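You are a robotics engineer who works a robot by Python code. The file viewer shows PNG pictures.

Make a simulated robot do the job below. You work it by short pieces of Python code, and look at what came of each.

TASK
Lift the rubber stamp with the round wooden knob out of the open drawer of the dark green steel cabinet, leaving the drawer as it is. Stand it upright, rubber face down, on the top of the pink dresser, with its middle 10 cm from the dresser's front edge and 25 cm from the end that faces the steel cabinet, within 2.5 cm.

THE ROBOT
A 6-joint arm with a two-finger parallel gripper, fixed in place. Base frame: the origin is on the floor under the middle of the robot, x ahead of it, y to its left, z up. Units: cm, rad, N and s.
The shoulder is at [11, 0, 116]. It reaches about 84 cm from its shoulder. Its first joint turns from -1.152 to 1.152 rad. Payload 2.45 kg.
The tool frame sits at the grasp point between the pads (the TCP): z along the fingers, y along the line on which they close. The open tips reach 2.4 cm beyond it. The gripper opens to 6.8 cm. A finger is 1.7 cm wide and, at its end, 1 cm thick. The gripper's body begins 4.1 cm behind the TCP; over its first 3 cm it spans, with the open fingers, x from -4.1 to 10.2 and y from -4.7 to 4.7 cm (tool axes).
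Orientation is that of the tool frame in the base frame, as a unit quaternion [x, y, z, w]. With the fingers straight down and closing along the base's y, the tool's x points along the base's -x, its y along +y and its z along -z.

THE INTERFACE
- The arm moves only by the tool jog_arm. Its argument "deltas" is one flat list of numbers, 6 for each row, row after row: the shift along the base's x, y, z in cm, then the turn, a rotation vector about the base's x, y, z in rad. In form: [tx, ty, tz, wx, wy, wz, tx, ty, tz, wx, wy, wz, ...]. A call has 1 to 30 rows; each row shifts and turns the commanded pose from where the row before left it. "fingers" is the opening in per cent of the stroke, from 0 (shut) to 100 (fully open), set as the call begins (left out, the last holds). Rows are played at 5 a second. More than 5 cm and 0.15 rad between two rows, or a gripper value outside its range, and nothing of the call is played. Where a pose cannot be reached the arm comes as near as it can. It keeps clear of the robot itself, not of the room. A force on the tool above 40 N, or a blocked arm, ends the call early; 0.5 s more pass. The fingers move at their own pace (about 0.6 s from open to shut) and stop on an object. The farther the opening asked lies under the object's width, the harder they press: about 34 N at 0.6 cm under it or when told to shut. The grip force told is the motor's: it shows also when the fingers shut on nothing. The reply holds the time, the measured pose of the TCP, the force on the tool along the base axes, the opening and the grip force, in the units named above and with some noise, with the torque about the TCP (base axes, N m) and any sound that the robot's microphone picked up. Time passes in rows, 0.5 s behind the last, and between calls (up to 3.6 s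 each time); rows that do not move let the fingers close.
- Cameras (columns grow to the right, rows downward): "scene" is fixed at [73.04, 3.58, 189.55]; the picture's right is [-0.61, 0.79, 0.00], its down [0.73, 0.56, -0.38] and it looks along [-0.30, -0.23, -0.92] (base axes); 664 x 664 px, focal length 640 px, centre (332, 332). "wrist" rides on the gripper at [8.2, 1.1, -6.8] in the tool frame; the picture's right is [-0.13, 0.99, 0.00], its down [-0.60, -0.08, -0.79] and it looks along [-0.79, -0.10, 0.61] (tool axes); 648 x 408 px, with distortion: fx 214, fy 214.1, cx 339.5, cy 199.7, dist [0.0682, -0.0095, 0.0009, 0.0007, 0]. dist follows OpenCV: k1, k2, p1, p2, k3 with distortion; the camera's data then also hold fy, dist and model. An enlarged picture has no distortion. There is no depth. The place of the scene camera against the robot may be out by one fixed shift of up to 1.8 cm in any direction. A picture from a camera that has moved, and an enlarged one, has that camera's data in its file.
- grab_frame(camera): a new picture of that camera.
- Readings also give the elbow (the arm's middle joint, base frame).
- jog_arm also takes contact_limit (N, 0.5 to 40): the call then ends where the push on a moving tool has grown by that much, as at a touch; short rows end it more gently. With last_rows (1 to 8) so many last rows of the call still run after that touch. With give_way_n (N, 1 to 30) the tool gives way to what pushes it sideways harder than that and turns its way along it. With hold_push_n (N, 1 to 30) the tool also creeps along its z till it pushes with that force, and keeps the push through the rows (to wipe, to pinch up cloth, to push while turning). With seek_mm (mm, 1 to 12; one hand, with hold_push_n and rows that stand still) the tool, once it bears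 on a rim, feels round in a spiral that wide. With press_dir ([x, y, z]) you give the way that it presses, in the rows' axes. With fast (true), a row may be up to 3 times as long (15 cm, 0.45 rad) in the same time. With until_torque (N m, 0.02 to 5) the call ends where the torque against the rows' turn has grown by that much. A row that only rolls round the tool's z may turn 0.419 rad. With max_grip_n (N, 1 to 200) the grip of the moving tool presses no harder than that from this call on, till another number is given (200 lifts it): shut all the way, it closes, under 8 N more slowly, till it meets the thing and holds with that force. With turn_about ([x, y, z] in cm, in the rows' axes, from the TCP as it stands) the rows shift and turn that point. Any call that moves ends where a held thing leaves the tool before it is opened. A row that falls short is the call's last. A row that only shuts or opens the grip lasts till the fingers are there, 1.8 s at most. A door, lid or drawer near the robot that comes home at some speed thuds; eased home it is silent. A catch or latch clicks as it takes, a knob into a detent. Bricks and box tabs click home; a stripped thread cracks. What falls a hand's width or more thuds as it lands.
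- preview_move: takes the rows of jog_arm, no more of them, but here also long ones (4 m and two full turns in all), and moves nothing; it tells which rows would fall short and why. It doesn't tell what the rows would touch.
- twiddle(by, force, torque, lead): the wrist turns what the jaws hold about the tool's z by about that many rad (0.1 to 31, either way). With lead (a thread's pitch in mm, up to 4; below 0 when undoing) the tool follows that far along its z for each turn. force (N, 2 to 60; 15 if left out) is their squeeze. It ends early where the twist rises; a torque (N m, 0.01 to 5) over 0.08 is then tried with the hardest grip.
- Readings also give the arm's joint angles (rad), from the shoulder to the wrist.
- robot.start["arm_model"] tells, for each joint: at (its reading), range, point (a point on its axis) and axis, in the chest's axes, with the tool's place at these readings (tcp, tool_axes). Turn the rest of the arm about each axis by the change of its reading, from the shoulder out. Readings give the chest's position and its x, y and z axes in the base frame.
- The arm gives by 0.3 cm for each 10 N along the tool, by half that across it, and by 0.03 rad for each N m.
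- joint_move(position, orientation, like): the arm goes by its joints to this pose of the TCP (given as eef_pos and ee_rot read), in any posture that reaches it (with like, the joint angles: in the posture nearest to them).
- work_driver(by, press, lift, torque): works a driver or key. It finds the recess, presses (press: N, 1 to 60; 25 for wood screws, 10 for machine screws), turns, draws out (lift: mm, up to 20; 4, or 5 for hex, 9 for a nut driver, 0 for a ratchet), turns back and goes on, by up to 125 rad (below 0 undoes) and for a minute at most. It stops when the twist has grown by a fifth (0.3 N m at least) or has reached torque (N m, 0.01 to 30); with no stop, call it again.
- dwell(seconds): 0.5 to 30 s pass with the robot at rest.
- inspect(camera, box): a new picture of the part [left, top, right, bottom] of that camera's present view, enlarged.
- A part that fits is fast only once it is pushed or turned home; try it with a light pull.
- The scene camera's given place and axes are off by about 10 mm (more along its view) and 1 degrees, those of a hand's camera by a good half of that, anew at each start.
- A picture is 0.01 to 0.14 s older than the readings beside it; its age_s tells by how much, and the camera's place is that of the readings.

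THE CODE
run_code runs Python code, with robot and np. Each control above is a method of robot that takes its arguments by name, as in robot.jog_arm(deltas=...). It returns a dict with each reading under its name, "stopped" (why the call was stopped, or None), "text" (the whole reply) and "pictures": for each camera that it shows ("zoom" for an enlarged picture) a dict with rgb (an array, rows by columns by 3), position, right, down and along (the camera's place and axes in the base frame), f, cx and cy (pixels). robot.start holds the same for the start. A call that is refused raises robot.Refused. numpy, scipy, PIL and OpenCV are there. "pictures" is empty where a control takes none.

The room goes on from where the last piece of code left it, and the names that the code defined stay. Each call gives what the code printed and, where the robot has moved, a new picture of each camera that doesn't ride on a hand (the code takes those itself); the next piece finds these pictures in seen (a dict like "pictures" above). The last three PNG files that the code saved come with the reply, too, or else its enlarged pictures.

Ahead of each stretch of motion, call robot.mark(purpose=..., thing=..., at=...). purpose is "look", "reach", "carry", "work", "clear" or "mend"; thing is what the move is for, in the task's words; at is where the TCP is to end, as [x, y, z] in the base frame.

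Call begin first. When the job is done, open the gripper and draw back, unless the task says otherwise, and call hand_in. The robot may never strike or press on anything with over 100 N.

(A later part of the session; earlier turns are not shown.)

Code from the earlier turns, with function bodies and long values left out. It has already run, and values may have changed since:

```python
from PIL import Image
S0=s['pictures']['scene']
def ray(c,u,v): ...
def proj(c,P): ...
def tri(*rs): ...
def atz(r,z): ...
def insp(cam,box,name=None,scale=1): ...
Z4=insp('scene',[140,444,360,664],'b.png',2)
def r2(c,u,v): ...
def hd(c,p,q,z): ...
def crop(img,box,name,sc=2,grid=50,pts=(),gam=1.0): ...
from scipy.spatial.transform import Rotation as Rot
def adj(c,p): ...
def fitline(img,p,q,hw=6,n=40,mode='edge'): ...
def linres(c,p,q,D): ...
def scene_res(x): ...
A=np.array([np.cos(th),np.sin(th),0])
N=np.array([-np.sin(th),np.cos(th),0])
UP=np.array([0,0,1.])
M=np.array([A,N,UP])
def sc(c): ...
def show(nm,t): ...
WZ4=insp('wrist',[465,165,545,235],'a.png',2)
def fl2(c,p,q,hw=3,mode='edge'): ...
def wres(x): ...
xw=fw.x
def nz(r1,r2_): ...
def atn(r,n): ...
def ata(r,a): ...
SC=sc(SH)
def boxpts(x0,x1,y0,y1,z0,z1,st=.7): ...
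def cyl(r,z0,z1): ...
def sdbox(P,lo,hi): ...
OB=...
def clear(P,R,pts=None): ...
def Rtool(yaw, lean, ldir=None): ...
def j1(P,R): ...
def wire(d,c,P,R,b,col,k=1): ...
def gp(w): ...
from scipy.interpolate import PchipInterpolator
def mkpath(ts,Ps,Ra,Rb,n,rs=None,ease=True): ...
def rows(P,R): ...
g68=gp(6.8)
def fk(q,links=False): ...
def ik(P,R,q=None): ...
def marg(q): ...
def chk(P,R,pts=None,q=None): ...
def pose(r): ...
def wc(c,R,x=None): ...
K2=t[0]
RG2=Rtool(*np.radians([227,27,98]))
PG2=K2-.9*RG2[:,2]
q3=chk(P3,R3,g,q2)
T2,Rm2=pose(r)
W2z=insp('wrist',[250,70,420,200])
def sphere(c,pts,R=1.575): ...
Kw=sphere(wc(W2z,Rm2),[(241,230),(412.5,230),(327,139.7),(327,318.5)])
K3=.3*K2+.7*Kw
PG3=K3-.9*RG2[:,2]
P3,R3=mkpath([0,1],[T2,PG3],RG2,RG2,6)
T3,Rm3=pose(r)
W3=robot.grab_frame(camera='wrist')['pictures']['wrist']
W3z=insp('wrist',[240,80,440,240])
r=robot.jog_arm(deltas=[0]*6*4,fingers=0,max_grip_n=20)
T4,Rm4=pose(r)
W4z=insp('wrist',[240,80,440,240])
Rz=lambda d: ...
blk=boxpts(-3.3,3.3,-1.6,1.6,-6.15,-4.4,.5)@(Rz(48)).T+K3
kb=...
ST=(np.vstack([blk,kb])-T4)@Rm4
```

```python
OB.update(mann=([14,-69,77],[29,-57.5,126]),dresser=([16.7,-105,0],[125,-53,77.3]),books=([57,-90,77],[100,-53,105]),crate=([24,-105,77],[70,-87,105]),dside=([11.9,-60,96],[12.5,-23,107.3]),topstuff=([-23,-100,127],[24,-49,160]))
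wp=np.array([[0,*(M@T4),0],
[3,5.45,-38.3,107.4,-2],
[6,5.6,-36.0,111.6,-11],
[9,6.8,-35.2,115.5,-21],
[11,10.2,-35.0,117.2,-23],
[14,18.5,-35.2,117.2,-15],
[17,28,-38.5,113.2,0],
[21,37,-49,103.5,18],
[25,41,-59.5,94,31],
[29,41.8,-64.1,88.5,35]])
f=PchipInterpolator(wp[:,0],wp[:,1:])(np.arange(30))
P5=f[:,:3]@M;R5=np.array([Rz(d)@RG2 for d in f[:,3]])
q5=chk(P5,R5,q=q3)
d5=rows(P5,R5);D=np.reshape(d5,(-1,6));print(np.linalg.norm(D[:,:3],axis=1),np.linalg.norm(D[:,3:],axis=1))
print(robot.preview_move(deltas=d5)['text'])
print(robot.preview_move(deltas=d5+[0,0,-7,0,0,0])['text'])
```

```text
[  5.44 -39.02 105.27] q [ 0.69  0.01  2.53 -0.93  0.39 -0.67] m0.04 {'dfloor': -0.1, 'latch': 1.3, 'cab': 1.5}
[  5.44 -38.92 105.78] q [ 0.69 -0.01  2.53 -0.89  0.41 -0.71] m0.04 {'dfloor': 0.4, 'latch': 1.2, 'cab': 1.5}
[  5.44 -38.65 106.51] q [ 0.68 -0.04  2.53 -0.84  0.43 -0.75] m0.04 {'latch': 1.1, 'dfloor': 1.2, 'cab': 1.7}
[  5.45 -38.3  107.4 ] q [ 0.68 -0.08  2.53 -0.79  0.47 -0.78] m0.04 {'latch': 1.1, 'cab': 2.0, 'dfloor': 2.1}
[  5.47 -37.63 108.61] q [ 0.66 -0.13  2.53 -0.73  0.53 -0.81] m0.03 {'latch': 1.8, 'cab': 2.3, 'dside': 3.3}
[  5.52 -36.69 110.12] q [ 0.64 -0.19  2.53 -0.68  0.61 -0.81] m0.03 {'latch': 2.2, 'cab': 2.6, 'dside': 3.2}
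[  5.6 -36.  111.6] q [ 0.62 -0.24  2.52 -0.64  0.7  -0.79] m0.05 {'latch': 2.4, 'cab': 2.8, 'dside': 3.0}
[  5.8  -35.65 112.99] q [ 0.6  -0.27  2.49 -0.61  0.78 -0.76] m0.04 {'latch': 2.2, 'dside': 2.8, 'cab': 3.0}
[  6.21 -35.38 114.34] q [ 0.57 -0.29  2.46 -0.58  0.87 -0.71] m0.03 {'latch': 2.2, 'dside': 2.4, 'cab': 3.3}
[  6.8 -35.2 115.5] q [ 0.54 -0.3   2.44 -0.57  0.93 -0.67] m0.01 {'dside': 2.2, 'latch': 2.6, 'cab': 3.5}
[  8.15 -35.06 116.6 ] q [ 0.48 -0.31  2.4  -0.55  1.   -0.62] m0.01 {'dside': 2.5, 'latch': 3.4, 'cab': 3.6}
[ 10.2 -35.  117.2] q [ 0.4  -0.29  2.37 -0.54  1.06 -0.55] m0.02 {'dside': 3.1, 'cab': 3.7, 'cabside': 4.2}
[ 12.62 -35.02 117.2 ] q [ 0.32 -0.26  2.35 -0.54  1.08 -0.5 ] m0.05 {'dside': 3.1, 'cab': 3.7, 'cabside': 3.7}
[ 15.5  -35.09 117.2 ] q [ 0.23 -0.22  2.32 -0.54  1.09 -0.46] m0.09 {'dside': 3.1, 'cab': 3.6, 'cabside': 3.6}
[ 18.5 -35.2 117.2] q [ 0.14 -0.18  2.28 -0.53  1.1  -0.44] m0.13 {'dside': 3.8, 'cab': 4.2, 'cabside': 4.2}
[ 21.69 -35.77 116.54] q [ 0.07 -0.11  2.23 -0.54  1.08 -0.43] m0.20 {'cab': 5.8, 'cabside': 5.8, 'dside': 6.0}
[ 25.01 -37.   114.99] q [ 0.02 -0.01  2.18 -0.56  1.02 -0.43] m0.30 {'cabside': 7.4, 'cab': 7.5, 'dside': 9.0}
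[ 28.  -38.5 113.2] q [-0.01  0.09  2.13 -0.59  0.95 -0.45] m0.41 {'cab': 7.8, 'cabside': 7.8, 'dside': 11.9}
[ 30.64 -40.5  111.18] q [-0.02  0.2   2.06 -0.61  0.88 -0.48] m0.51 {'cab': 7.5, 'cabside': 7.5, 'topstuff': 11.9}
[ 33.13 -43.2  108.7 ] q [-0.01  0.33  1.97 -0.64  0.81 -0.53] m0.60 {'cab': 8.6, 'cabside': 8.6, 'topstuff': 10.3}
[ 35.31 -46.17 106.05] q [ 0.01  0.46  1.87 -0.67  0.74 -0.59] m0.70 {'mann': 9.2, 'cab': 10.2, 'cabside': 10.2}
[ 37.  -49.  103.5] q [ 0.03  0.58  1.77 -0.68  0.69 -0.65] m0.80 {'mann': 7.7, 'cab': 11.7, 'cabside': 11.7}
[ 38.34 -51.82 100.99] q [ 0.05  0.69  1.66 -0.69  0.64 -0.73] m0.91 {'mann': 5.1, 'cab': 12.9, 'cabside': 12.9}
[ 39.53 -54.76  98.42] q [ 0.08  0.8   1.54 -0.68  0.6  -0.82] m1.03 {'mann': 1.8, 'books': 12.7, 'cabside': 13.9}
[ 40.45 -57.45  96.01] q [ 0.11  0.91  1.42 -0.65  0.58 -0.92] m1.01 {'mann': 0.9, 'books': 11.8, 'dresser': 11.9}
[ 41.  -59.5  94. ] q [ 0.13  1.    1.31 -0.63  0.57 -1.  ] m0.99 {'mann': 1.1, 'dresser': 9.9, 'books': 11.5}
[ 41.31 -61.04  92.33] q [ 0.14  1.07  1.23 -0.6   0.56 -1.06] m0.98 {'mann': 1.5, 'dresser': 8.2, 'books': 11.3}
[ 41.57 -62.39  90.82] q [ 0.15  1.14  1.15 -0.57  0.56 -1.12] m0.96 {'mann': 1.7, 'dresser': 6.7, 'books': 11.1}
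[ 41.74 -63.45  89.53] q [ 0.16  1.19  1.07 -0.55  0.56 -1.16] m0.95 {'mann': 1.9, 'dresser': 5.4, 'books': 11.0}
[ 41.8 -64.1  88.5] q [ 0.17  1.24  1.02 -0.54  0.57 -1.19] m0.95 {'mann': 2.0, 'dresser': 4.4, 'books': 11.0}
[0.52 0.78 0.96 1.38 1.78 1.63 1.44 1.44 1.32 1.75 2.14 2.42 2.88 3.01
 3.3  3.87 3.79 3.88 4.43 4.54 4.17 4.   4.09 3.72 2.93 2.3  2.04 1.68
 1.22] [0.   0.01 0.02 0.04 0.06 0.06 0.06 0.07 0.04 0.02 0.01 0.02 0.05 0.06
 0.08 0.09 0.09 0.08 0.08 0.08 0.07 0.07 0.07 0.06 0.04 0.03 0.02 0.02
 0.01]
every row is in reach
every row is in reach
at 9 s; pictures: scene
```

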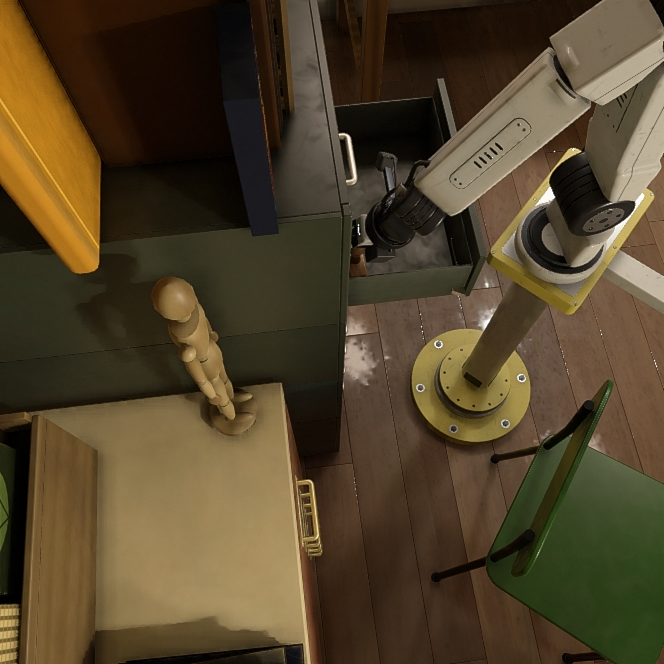

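```python
wp=np.array([[0,*(M@T4),0],
[3,5.5,-38.0,107.4,-2],
[6,5.6,-35.9,111.6,-12],
[9,6.8,-35.2,115.4,-22],
[11,10.3,-35.0,117.0,-24],
[14,18.7,-35.2,117.0,-14],
[17,29,-38.5,113.2,6],
[21,39,-49,103.5,32],
[25,41.7,-59.5,94,49],
[29,41.8,-64.0,88.5,55]])
f=PchipInterpolator(wp[:,0],wp[:,1:])(np.arange(30))
P5=f[:,:3]@M;R5=np.array([Rz(d)@RG2 for d in f[:,3]])
q5=chk(P5,R5,q=q3)
d5=rows(P5,R5);D=np.reshape(d5,(-1,6));print(np.linalg.norm(D[:,:3],axis=1).max(),np.linalg.norm(D[:,3:],axis=1).max())
pv=robot.preview_move(deltas=d5+[0,0,-7,0,0,0])['text'];print(pv)
assert 'every row is in reach' in pv and min(clear(p,r_)['mann'] for p,r_ in zip(P5,R5))>3 and min(min(clear(p,r_).values()) for p,r_ in zip(P5[2:],R5[2:]))>=1.1
robot.mark(purpose='carry',thing='rubber stamp to the top of the pink dresser',at=[float(P5[-1][0]),float(P5[-1][1]),84.0])
r=robot.jog_arm(deltas=d5);print(r['text'],r['stopped'])
T5,Rm5=pose(r);print(M@T5)
W5=robot.grab_frame(camera='wrist')['pictures']['wrist']
crop(W5['rgb'],[0,0,648,408],'a.png',2)
W5z=insp('wrist',[240,80,440,240]);crop(W5z['rgb'],[0,0,648,408],'b.png',2)
Z11=insp('scene',[60,340,384,664],'c.png',2)
```

```text
[  5.44 -39.02 105.27] q [ 0.69  0.01  2.53 -0.93  0.39 -0.67] m0.04 {'dfloor': -0.1, 'latch': 1.3, 'cab': 1.5}
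[  5.45 -38.79 105.78] q [ 0.69 -0.01  2.53 -0.89  0.41 -0.71] m0.03 {'dfloor': 0.4, 'latch': 1.3, 'dside': 1.6}
[  5.48 -38.43 106.51] q [ 0.68 -0.05  2.54 -0.85  0.44 -0.74] m0.03 {'latch': 1.2, 'dfloor': 1.2, 'cab': 1.9}
[  5.5 -38.  107.4] q [ 0.67 -0.09  2.54 -0.79  0.47 -0.78] m0.03 {'latch': 1.4, 'dfloor': 2.1, 'cab': 2.3}
[  5.52 -37.33 108.61] q [ 0.66 -0.14  2.54 -0.73  0.53 -0.8 ] m0.03 {'latch': 2.1, 'cab': 2.6, 'dside': 3.2}
[  5.55 -36.5  110.13] q [ 0.64 -0.2   2.53 -0.68  0.62 -0.79] m0.03 {'latch': 2.4, 'cab': 2.8, 'dside': 3.1}
[  5.6 -35.9 111.6] q [ 0.62 -0.24  2.52 -0.64  0.71 -0.77] m0.05 {'latch': 2.5, 'cab': 2.9, 'dside': 3.0}
[  5.79 -35.59 112.96] q [ 0.6  -0.27  2.49 -0.61  0.79 -0.74] m0.05 {'latch': 2.3, 'dside': 2.8, 'cab': 3.0}
[  6.2  -35.36 114.28] q [ 0.57 -0.28  2.46 -0.59  0.87 -0.69] m0.03 {'latch': 2.2, 'dside': 2.4, 'cab': 3.3}
[  6.8 -35.2 115.4] q [ 0.54 -0.29  2.43 -0.57  0.94 -0.65] m0.02 {'dside': 2.2, 'latch': 2.6, 'cab': 3.5}
[  8.19 -35.07 116.44] q [ 0.48 -0.3   2.4  -0.55  1.01 -0.6 ] m0.02 {'dside': 2.3, 'latch': 3.4, 'cab': 3.6}
[ 10.3 -35.  117. ] q [ 0.4  -0.28  2.37 -0.54  1.06 -0.53] m0.03 {'dside': 2.9, 'cab': 3.7, 'cabside': 4.2}
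[ 12.74 -35.02 117.  ] q [ 0.31 -0.25  2.35 -0.54  1.08 -0.48] m0.06 {'dside': 2.9, 'cab': 3.7, 'cabside': 3.7}
[ 15.62 -35.09 117.  ] q [ 0.22 -0.22  2.32 -0.54  1.09 -0.45] m0.09 {'dside': 2.9, 'cab': 3.6, 'cabside': 3.6}
[ 18.7 -35.2 117. ] q [ 0.13 -0.18  2.28 -0.54  1.09 -0.44] m0.13 {'dside': 3.8, 'cab': 4.3, 'cabside': 4.3}
[ 22.09 -35.77 116.38] q [ 0.06 -0.11  2.24 -0.55  1.06 -0.45] m0.20 {'cab': 6.0, 'cabside': 6.0, 'dside': 6.4}
[ 25.72 -37.   114.91] q [ 0.   -0.01  2.19 -0.57  0.99 -0.48] m0.30 {'cabside': 8.1, 'cab': 8.2, 'dside': 9.7}
[ 29.  -38.5 113.2] q [-0.03  0.09  2.13 -0.6   0.91 -0.53] m0.40 {'cab': 7.4, 'cabside': 7.4, 'topstuff': 12.8}
[ 32.   -40.5  111.21] q [-0.04  0.2   2.06 -0.63  0.83 -0.59] m0.51 {'cab': 7.9, 'cabside': 7.9, 'topstuff': 10.9}
[ 34.93 -43.2  108.73] q [-0.03  0.33  1.97 -0.65  0.74 -0.67] m0.60 {'cab': 9.6, 'cabside': 9.6, 'topstuff': 9.7}
[ 37.39 -46.17 106.06] q [-0.01  0.46  1.87 -0.67  0.65 -0.76] m0.70 {'mann': 10.0, 'topstuff': 10.8, 'cab': 11.8}
[ 39.  -49.  103.5] q [ 0.02  0.57  1.78 -0.67  0.58 -0.87] m0.79 {'mann': 6.3, 'cab': 13.3, 'cabside': 13.3}
[ 40.01 -51.82 100.99] q [ 0.06  0.67  1.68 -0.66  0.51 -0.99] m0.88 {'mann': 3.1, 'books': 13.5, 'cab': 14.4}
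[ 40.86 -54.78  98.42] q [ 0.09  0.78  1.57 -0.62  0.46 -1.13] m0.99 {'mann': 1.5, 'books': 12.5, 'dresser': 14.3}
[ 41.45 -57.47  96.01] q [ 0.13  0.89  1.46 -0.55  0.43 -1.29] m0.99 {'mann': 1.9, 'dresser': 11.9, 'books': 12.0}
[ 41.7 -59.5  94. ] q [ 0.15  0.97  1.37 -0.49  0.41 -1.42] m0.96 {'mann': 2.3, 'dresser': 9.9, 'books': 11.9}
[ 41.74 -61.02  92.33] q [ 0.17  1.04  1.29 -0.43  0.4  -1.52] m0.94 {'mann': 2.5, 'dresser': 8.2, 'books': 11.9}
[ 41.77 -62.35  90.82] q [ 0.19  1.1   1.22 -0.37  0.39 -1.62] m0.93 {'mann': 2.6, 'dresser': 6.7, 'books': 11.9}
[ 41.79 -63.38  89.53] q [ 0.2   1.15  1.16 -0.33  0.39 -1.7 ] m0.91 {'mann': 2.7, 'dresser': 5.4, 'books': 11.9}
[ 41.8 -64.   88.5] q [ 0.21  1.19  1.11 -0.31  0.4  -1.73] m0.91 {'mann': 2.8, 'dresser': 4.4, 'books': 11.9}
4.691822921710566 0.1252860960023688
every row is in reach
Traceback (most recent call last):
  File "code31", line 16, in <module>
    assert 'every row is in reach' in pv and min(clear(p,r_)['mann'] for p,r_ in zip(P5,R5))>3 and min(min(clear(p,r_).values()) for p,r_ in zip(P5[2:],R5[2:]))>=1.1
           ^^^^^^^^^^^^^^^^^^^^^^^^^^^^^^^^^^^^^^^^^^^^^^^^^^^^^^^^^^^^^^^^^^^^^^^^^^^^^^^^^^^^^^^^^^^^^^^^^^^^^^^^^^^^^^^^^^^^^^^^^^^^^^^^^^^^^^^^^^^^^^^^^^^^^^^^^^
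AssertionError
at 9 s; pictures: scene
```

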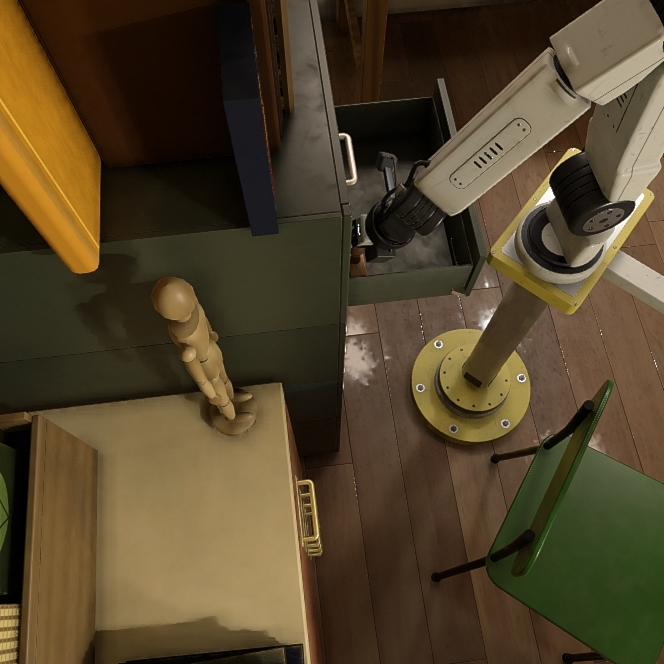

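```python
for z in(97,100,103):print(z,M@atz(ray(SC,860,1597),z),M@atz(ray(SC,853,1345),z))
OB['mann']=([14,-69,77],[27.2,-57.5,126])
wp=np.array([[0,*(M@T4),0],
[3,5.5,-38.0,107.4,-2],
[6,5.6,-35.9,111.6,-12],
[9,6.8,-35.2,115.4,-22],
[11,10.3,-35.0,117.0,-24],
[14,18.7,-35.2,117.0,-14],
[17,29.3,-38.2,113.4,6],
[21,40,-48,104.5,33],
[25,41.8,-58.3,95.2,52],
[30,41.8,-64.0,88.5,60]])
f=PchipInterpolator(wp[:,0],wp[:,1:])(np.arange(31))
P5=f[:,:3]@M;R5=np.array([Rz(d)@RG2 for d in f[:,3]])
d5=rows(P5,R5);D=np.reshape(d5,(-1,6));print(np.linalg.norm(D[:,:3],axis=1).max(),np.linalg.norm(D[:,3:],axis=1).max())
pv=robot.preview_move(deltas=d5)['text'];print(pv)
cm=min(clear(p,r_)['mann'] for p,r_ in zip(P5,R5));ca=min(min(clear(p,r_).values()) for p,r_ in zip(P5[2:],R5[2:]));print(cm,ca)
assert 'every row is in reach' in pv and cm>3 and ca>=1.1
robot.mark(purpose='carry',thing='rubber stamp to the top of the pink dresser',at=[float(P5[-1][0]),float(P5[-1][1]),84.0])
r=robot.jog_arm(deltas=d5);print(r['text'],r['stopped'])
T5,Rm5=pose(r);print(M@T5)
W5=robot.grab_frame(camera='wrist')['pictures']['wrist']
crop(W5['rgb'],[0,0,648,408],'a.png',2)
W5z=insp('wrist',[240,80,440,240]);crop(W5z['rgb'],[0,0,648,408],'b.png',2)
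Z11=insp('scene',[60,340,384,664],'c.png',2)
```

```text
97 [ 24.67 -63.33  97.  ] [ 14.42 -63.04  97.  ]
100 [ 25.61 -62.88 100.  ] [ 15.7  -62.59 100.  ]
103 [ 26.56 -62.42 103.  ] [ 16.98 -62.15 103.  ]
4.673890044032191 0.1252800091972596
every row is in reach
3.8 1.2
t: 15.3
eef_pos: [74.59, -15.72, 88.82]
ee_rot: [0.782, -0.578, 0.226, -0.058]
wrist_force: [-0.1, -0.1, -0.1]
torque: [0.01, -0.01, 0.02]
gripper_width: 2.95
finger_force: 19.9
joint angles: [0.223, 1.178, 0.0, 1.131, -0.201, 0.374, -1.922]
elbow: [40.75, -6.97, 125.39]
joints allow a turn about the tool's z of: [4.887, -1.047]
chest position: [11.02, 0.1, 116.02]
chest axes: [[1.0, 0.0, 0.0], [0.0, 1.0, 0.0], [0.0, 0.0, 1.0]] None
[ 41.65 -63.84  88.82]
at 15 s; pictures: scene, a.png, b.png, c.png
```

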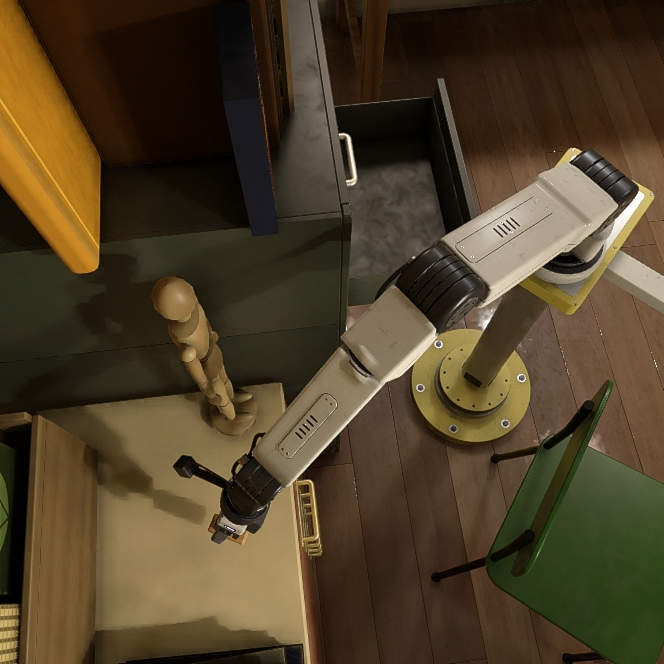

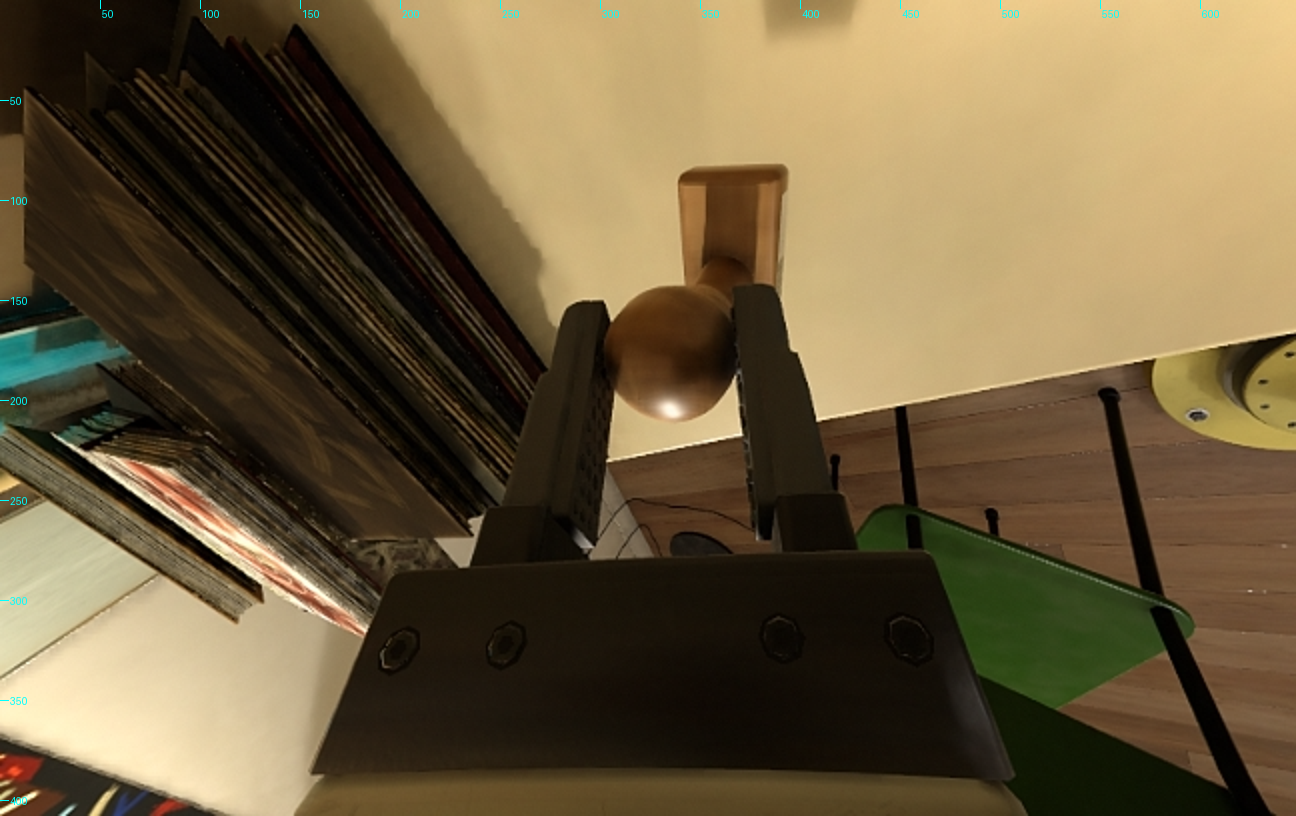

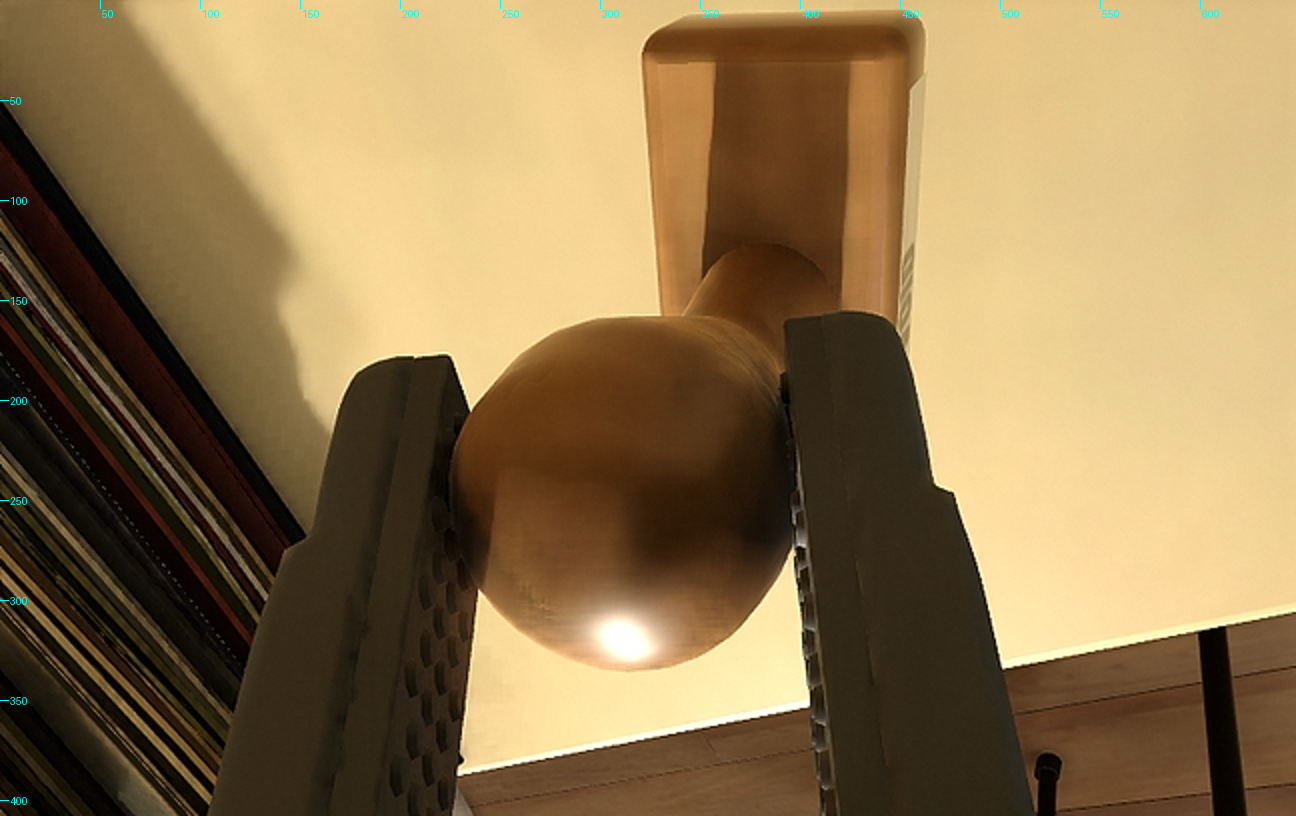

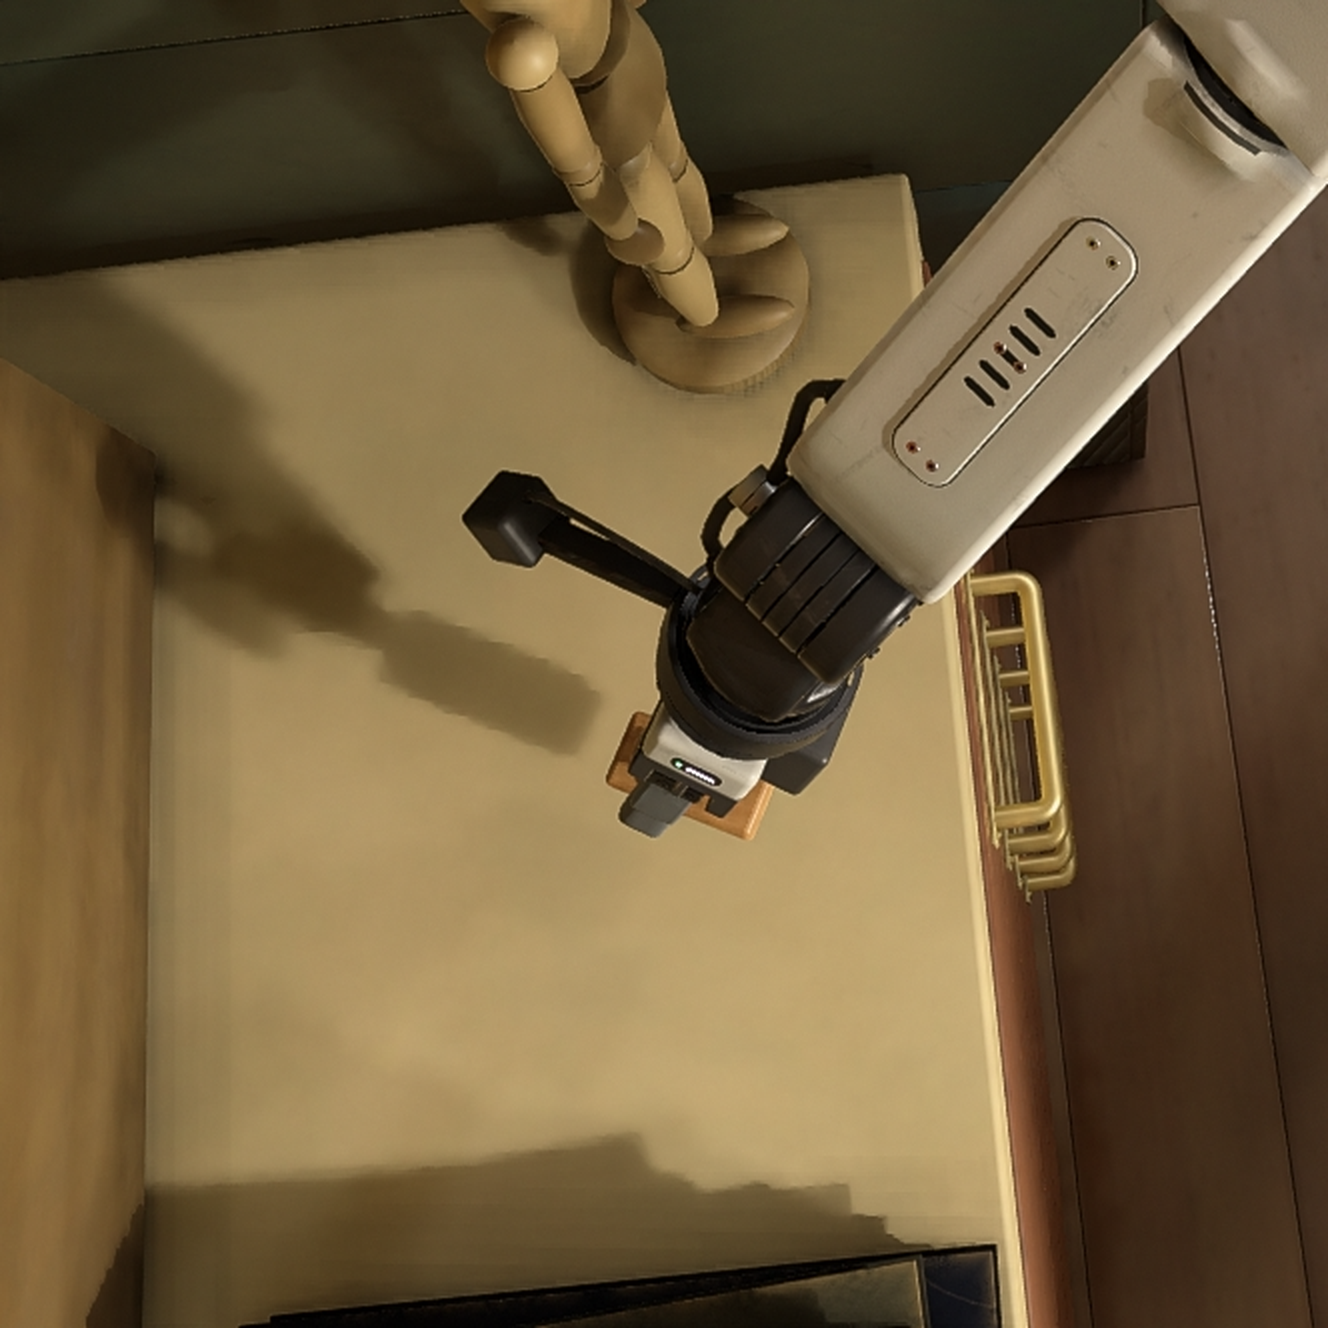

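```python
c=wc(W5,Rm5);cz=wc(W5z,Rm5)
Z12=insp('scene',[280,570,330,620]);crop(Z12['rgb'],[0,0,664,664],'a.png',1.5)
Z13=insp('scene',[250,365,300,415]);crop(Z13['rgb'],[0,0,664,664],'b.png',1.5)
for q in((620,460),(900,407),(1290,334)):
    print(nz(r2(c,*q),r2(sc(Z4),968,820)),nz(r2(c,*q),r2(adj(WZ4,xw),400,535)))
print(nz(r2(cz,1100,649),r2(sc(Z4),968,820)))
kt=Rm4.T@(K3-T4);print('knob now',M@(T5+Rm5@kt), 'tilt',Rot.from_matrix(Rm5@Rm4.T).apply(UP))
zb=T5[2]-T4[2]+99.9
cs=[M@atz(r2(sc(Z11),*q),zb) for q in((638,712),(606,781),(752,840))];print(cs,(cs[0]+cs[2])/2)
```

```text
[-54.13  76.85] [-54.21  76.97]
[-54.14  76.83] [-54.22  76.95]
[-54.14  76.7 ] [-54.26  76.87]
[-54.14  76.72]
knob now [ 41.85 -64.15  88.14] tilt [-0.  0.  1.]
[array([ 39.49, -66.31,  83.45]), array([ 41.93, -67.69,  83.45]), array([ 44.81, -62.22,  83.45])] [ 42.15 -64.27  83.45]
at 15 s; pictures: a.png, b.png
```

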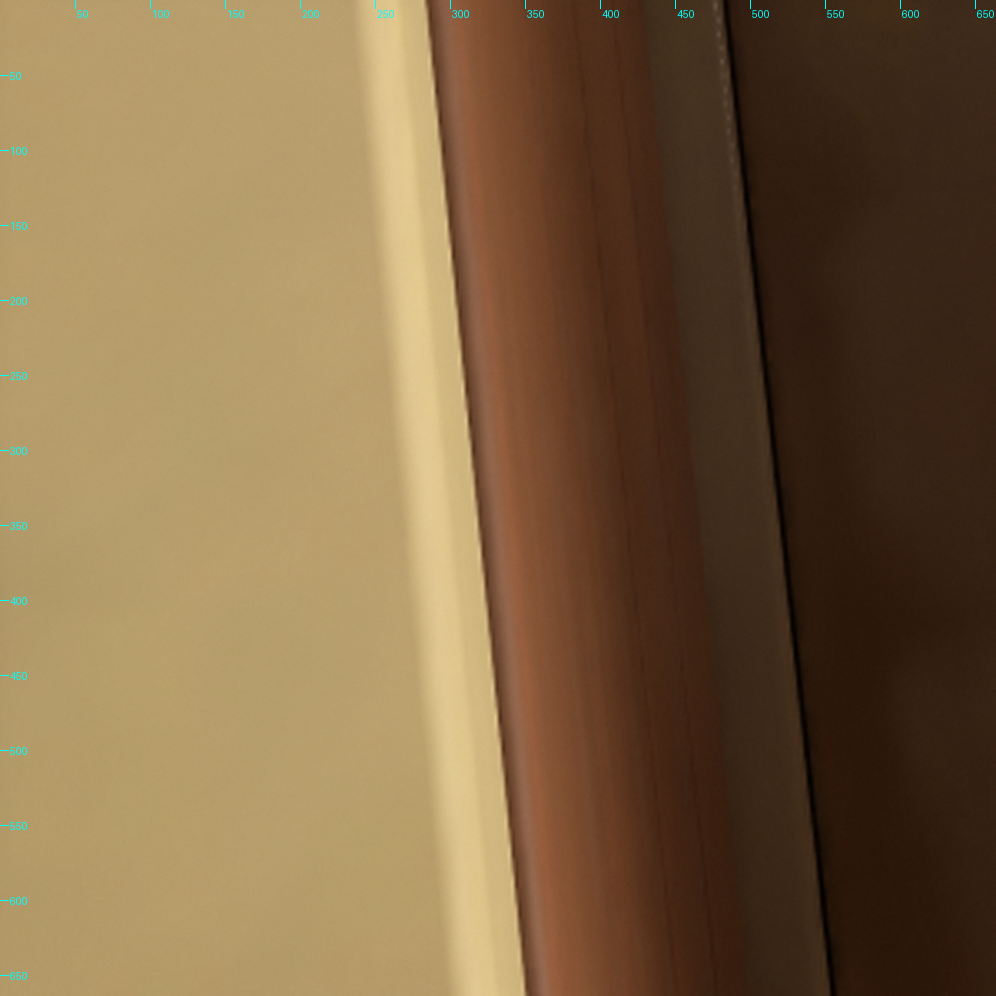

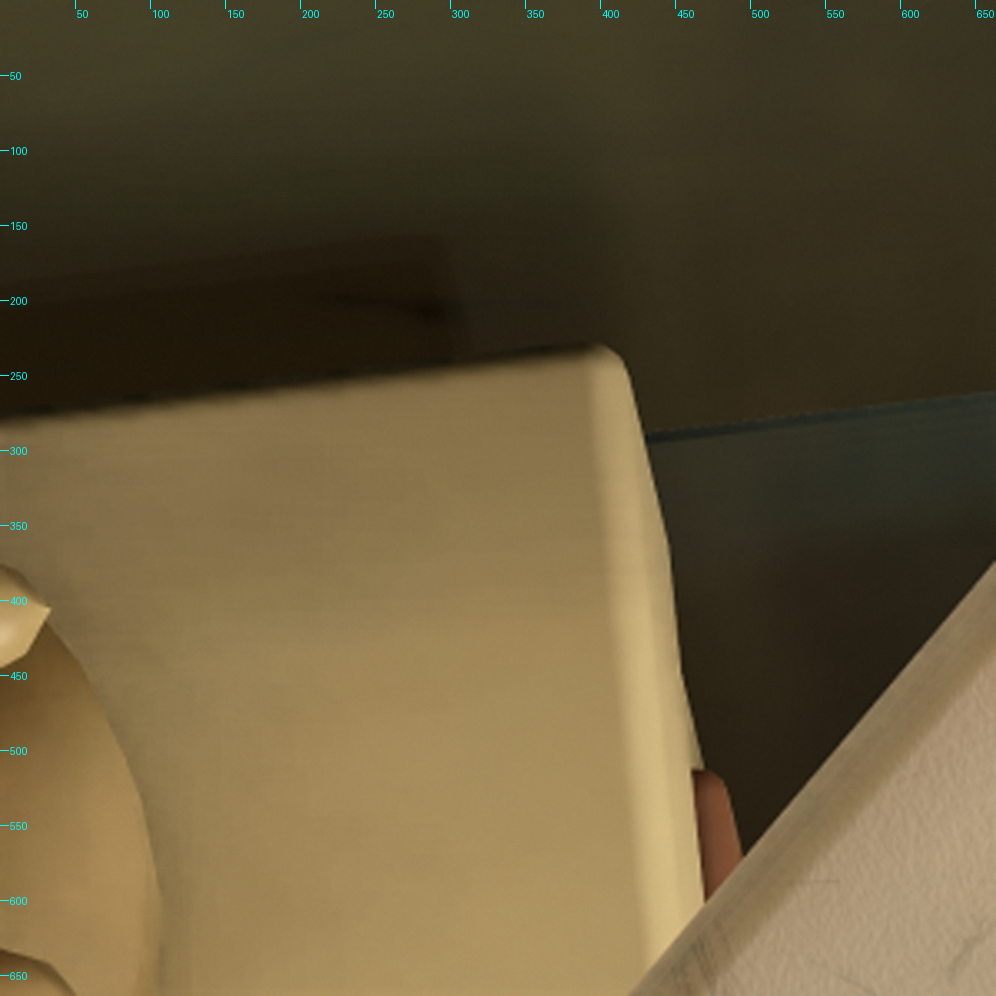

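```python
a_end=(M@atz(ray(sc(Z13),300,240),76.85))[0];n_fr=(M@atz(ray(sc(Z12),302,330),76.8))[1];print(a_end,n_fr)
TG=np.array([a_end+25,n_fr-10])
cur=M@(P5[-1]+R5[-1]@kt);dl=TG-cur[:2];print(TG,dl)
dh=dl[0]*A+dl[1]*N
d6=[]
for i in range(7):d6+=list(dh/7+[0,0,-.5])+[0,0,0]
for dz in[.35,.25]+[.18]*10:d6+=[0,0,-dz,0,0,0]
robot.mark(purpose='carry',thing='rubber stamp to the top of the pink dresser',at=[float(v) for v in np.r_[(P5[-1]+dh)[:2],83.8]])
r=robot.jog_arm(deltas=[float(v) for v in d6],contact_limit=3);print(r['text'],r['stopped'])
T6,Rm6=pose(r);print(M@(T6+Rm6@kt))
W6z=insp('wrist',[240,60,440,240]);crop(W6z['rgb'],[0,0,648,408],'b.png',2)
Z14=insp('scene',[180,470,320,610],'c.png',1)
```

```text
16.514277986440323 -53.99289073200227
[ 41.51 -63.99] [-0.48  0.31]
t: 19.0
eef_pos: [74.09, -15.71, 83.65]
ee_rot: [0.782, -0.578, 0.226, -0.058]
wrist_force: [-0.5, -0.6, 1.1]
torque: [0.01, 0.01, -0.02]
gripper_width: 2.95
finger_force: 19.3
joint angles: [0.225, 1.286, 0.0, 1.087, -0.237, 0.311, -1.883]
elbow: [41.35, -6.93, 122.03]
joints allow a turn about the tool's z of: [4.887, -1.047]
chest position: [11.02, 0.1, 116.02]
chest axes: [[1.0, 0.0, 0.0], [0.0, 1.0, 0.0], [0.0, 0.0, 1.0]]
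stopped in row 16: the force on the tool changed by as much as was asked; the commanded pose now lies on the row's line, as far along as the tool got stopped in row 16: the force on the tool changed by as much as was asked; the commanded pose now lies on the row's line, as far along as the tool got
[ 41.5  -63.79  82.97]
at 19 s; pictures: scene, b.png, c.png
```

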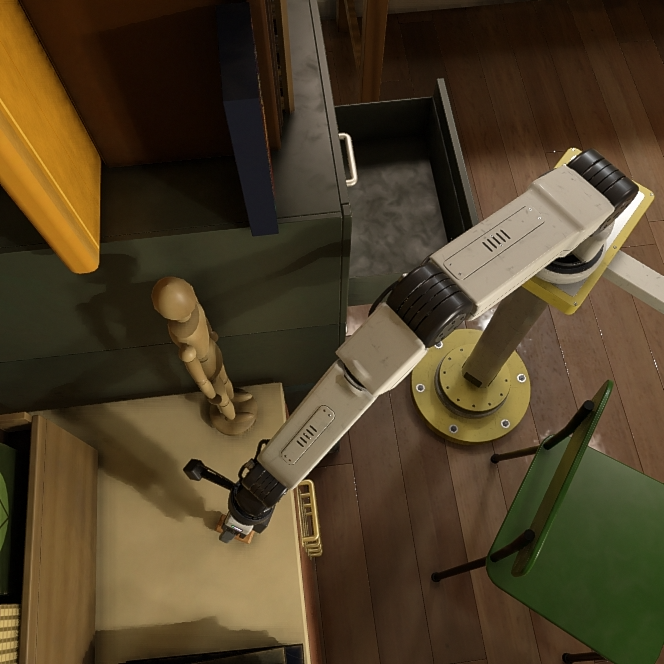

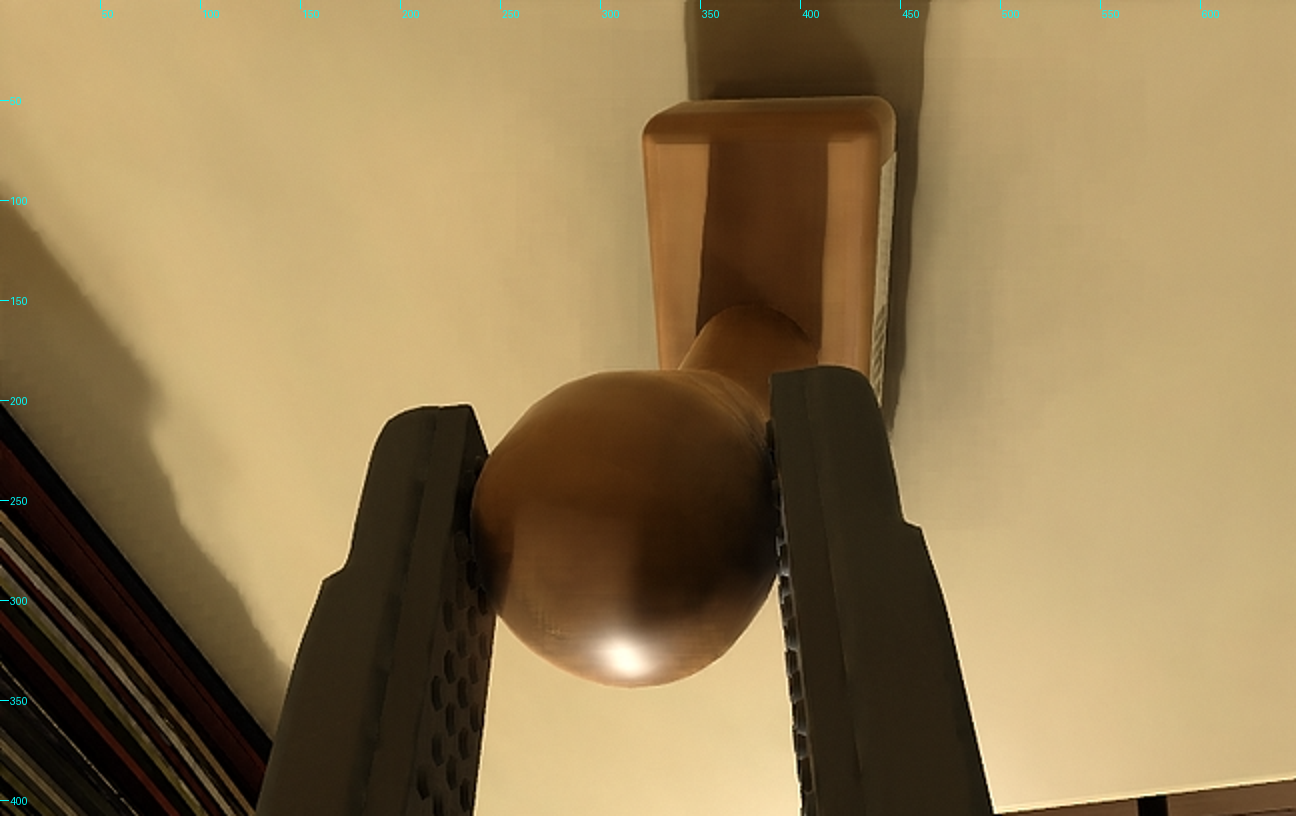

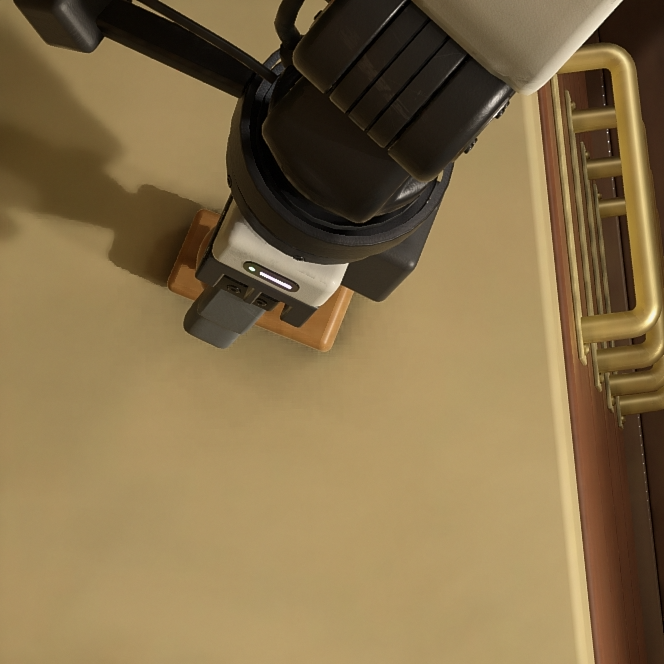

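```python
Pa=M@T6;Pb=M@(T6-4.5*Rm6[:,2]);Pc=np.array([41.0,-54.5,99])
P7,R7=mkpath([0,.35,1],[Pa,Pb,Pc],Rm6,Rm6,10);P7=P7@M
cs=[clear(p,r_,g68) for p,r_ in zip(P7,R7)];print([min(c.values()) for c in cs],[c['mann'] for c in cs])
d7=[0.]*18+rows(P7,R7)
pv=robot.preview_move(deltas=d7)['text'];print(pv)
assert 'every row is in reach' in pv and min(min(c.values()) for c in cs)>2
robot.mark(purpose='clear',thing='rubber stamp',at=[float(v) for v in P7[-1]])
r=robot.jog_arm(deltas=d7,fingers=100);print(r['text'],r['stopped'])
T7,Rm7=pose(r)
W7=robot.grab_frame(camera='wrist')['pictures']['wrist'];crop(W7['rgb'],[0,0,648,408],'a.png',2)
Z15=insp('scene',[190,470,310,590]);crop(Z15['rgb'],[0,0,664,664],'b.png',1.5)
S7=robot.grab_frame(camera='scene')['pictures']['scene']
Image.fromarray(np.clip(np.abs(S7['rgb'].astype(int)-S0['rgb'])*4,0,255).astype(np.uint8)).resize((996,996)).save('c.png')
```

```text
[2.3, 2.8, 3.7, 3.8, 3.7, 3.7, 3.8, 3.8, 4.0, 4.1, 4.2] [4.5, 4.3, 4.1, 3.8, 3.7, 3.7, 3.8, 3.8, 4.0, 4.1, 4.2]
every row is in reach
t: 22.3
eef_pos: [67.57, -9.68, 99.01]
ee_rot: [0.781, -0.579, 0.227, -0.058]
wrist_force: [0.5, 0.7, -0.5]
torque: [-0.01, 0.0, 0.01]
gripper_width: 6.78
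finger_force: 0.0
joint angles: [0.134, 0.744, 0.0, 1.625, -0.349, 0.333, -1.696]
elbow: [34.38, -3.06, 137.44]
joints allow a turn about the tool's z of: [4.712, -1.222]
chest position: [11.02, 0.1, 116.02]
chest axes: [[1.0, 0.0, 0.0], [0.0, 1.0, 0.0], [0.0, 0.0, 1.0]] None
at 22 s; pictures: scene, a.png, b.png, c.png
```

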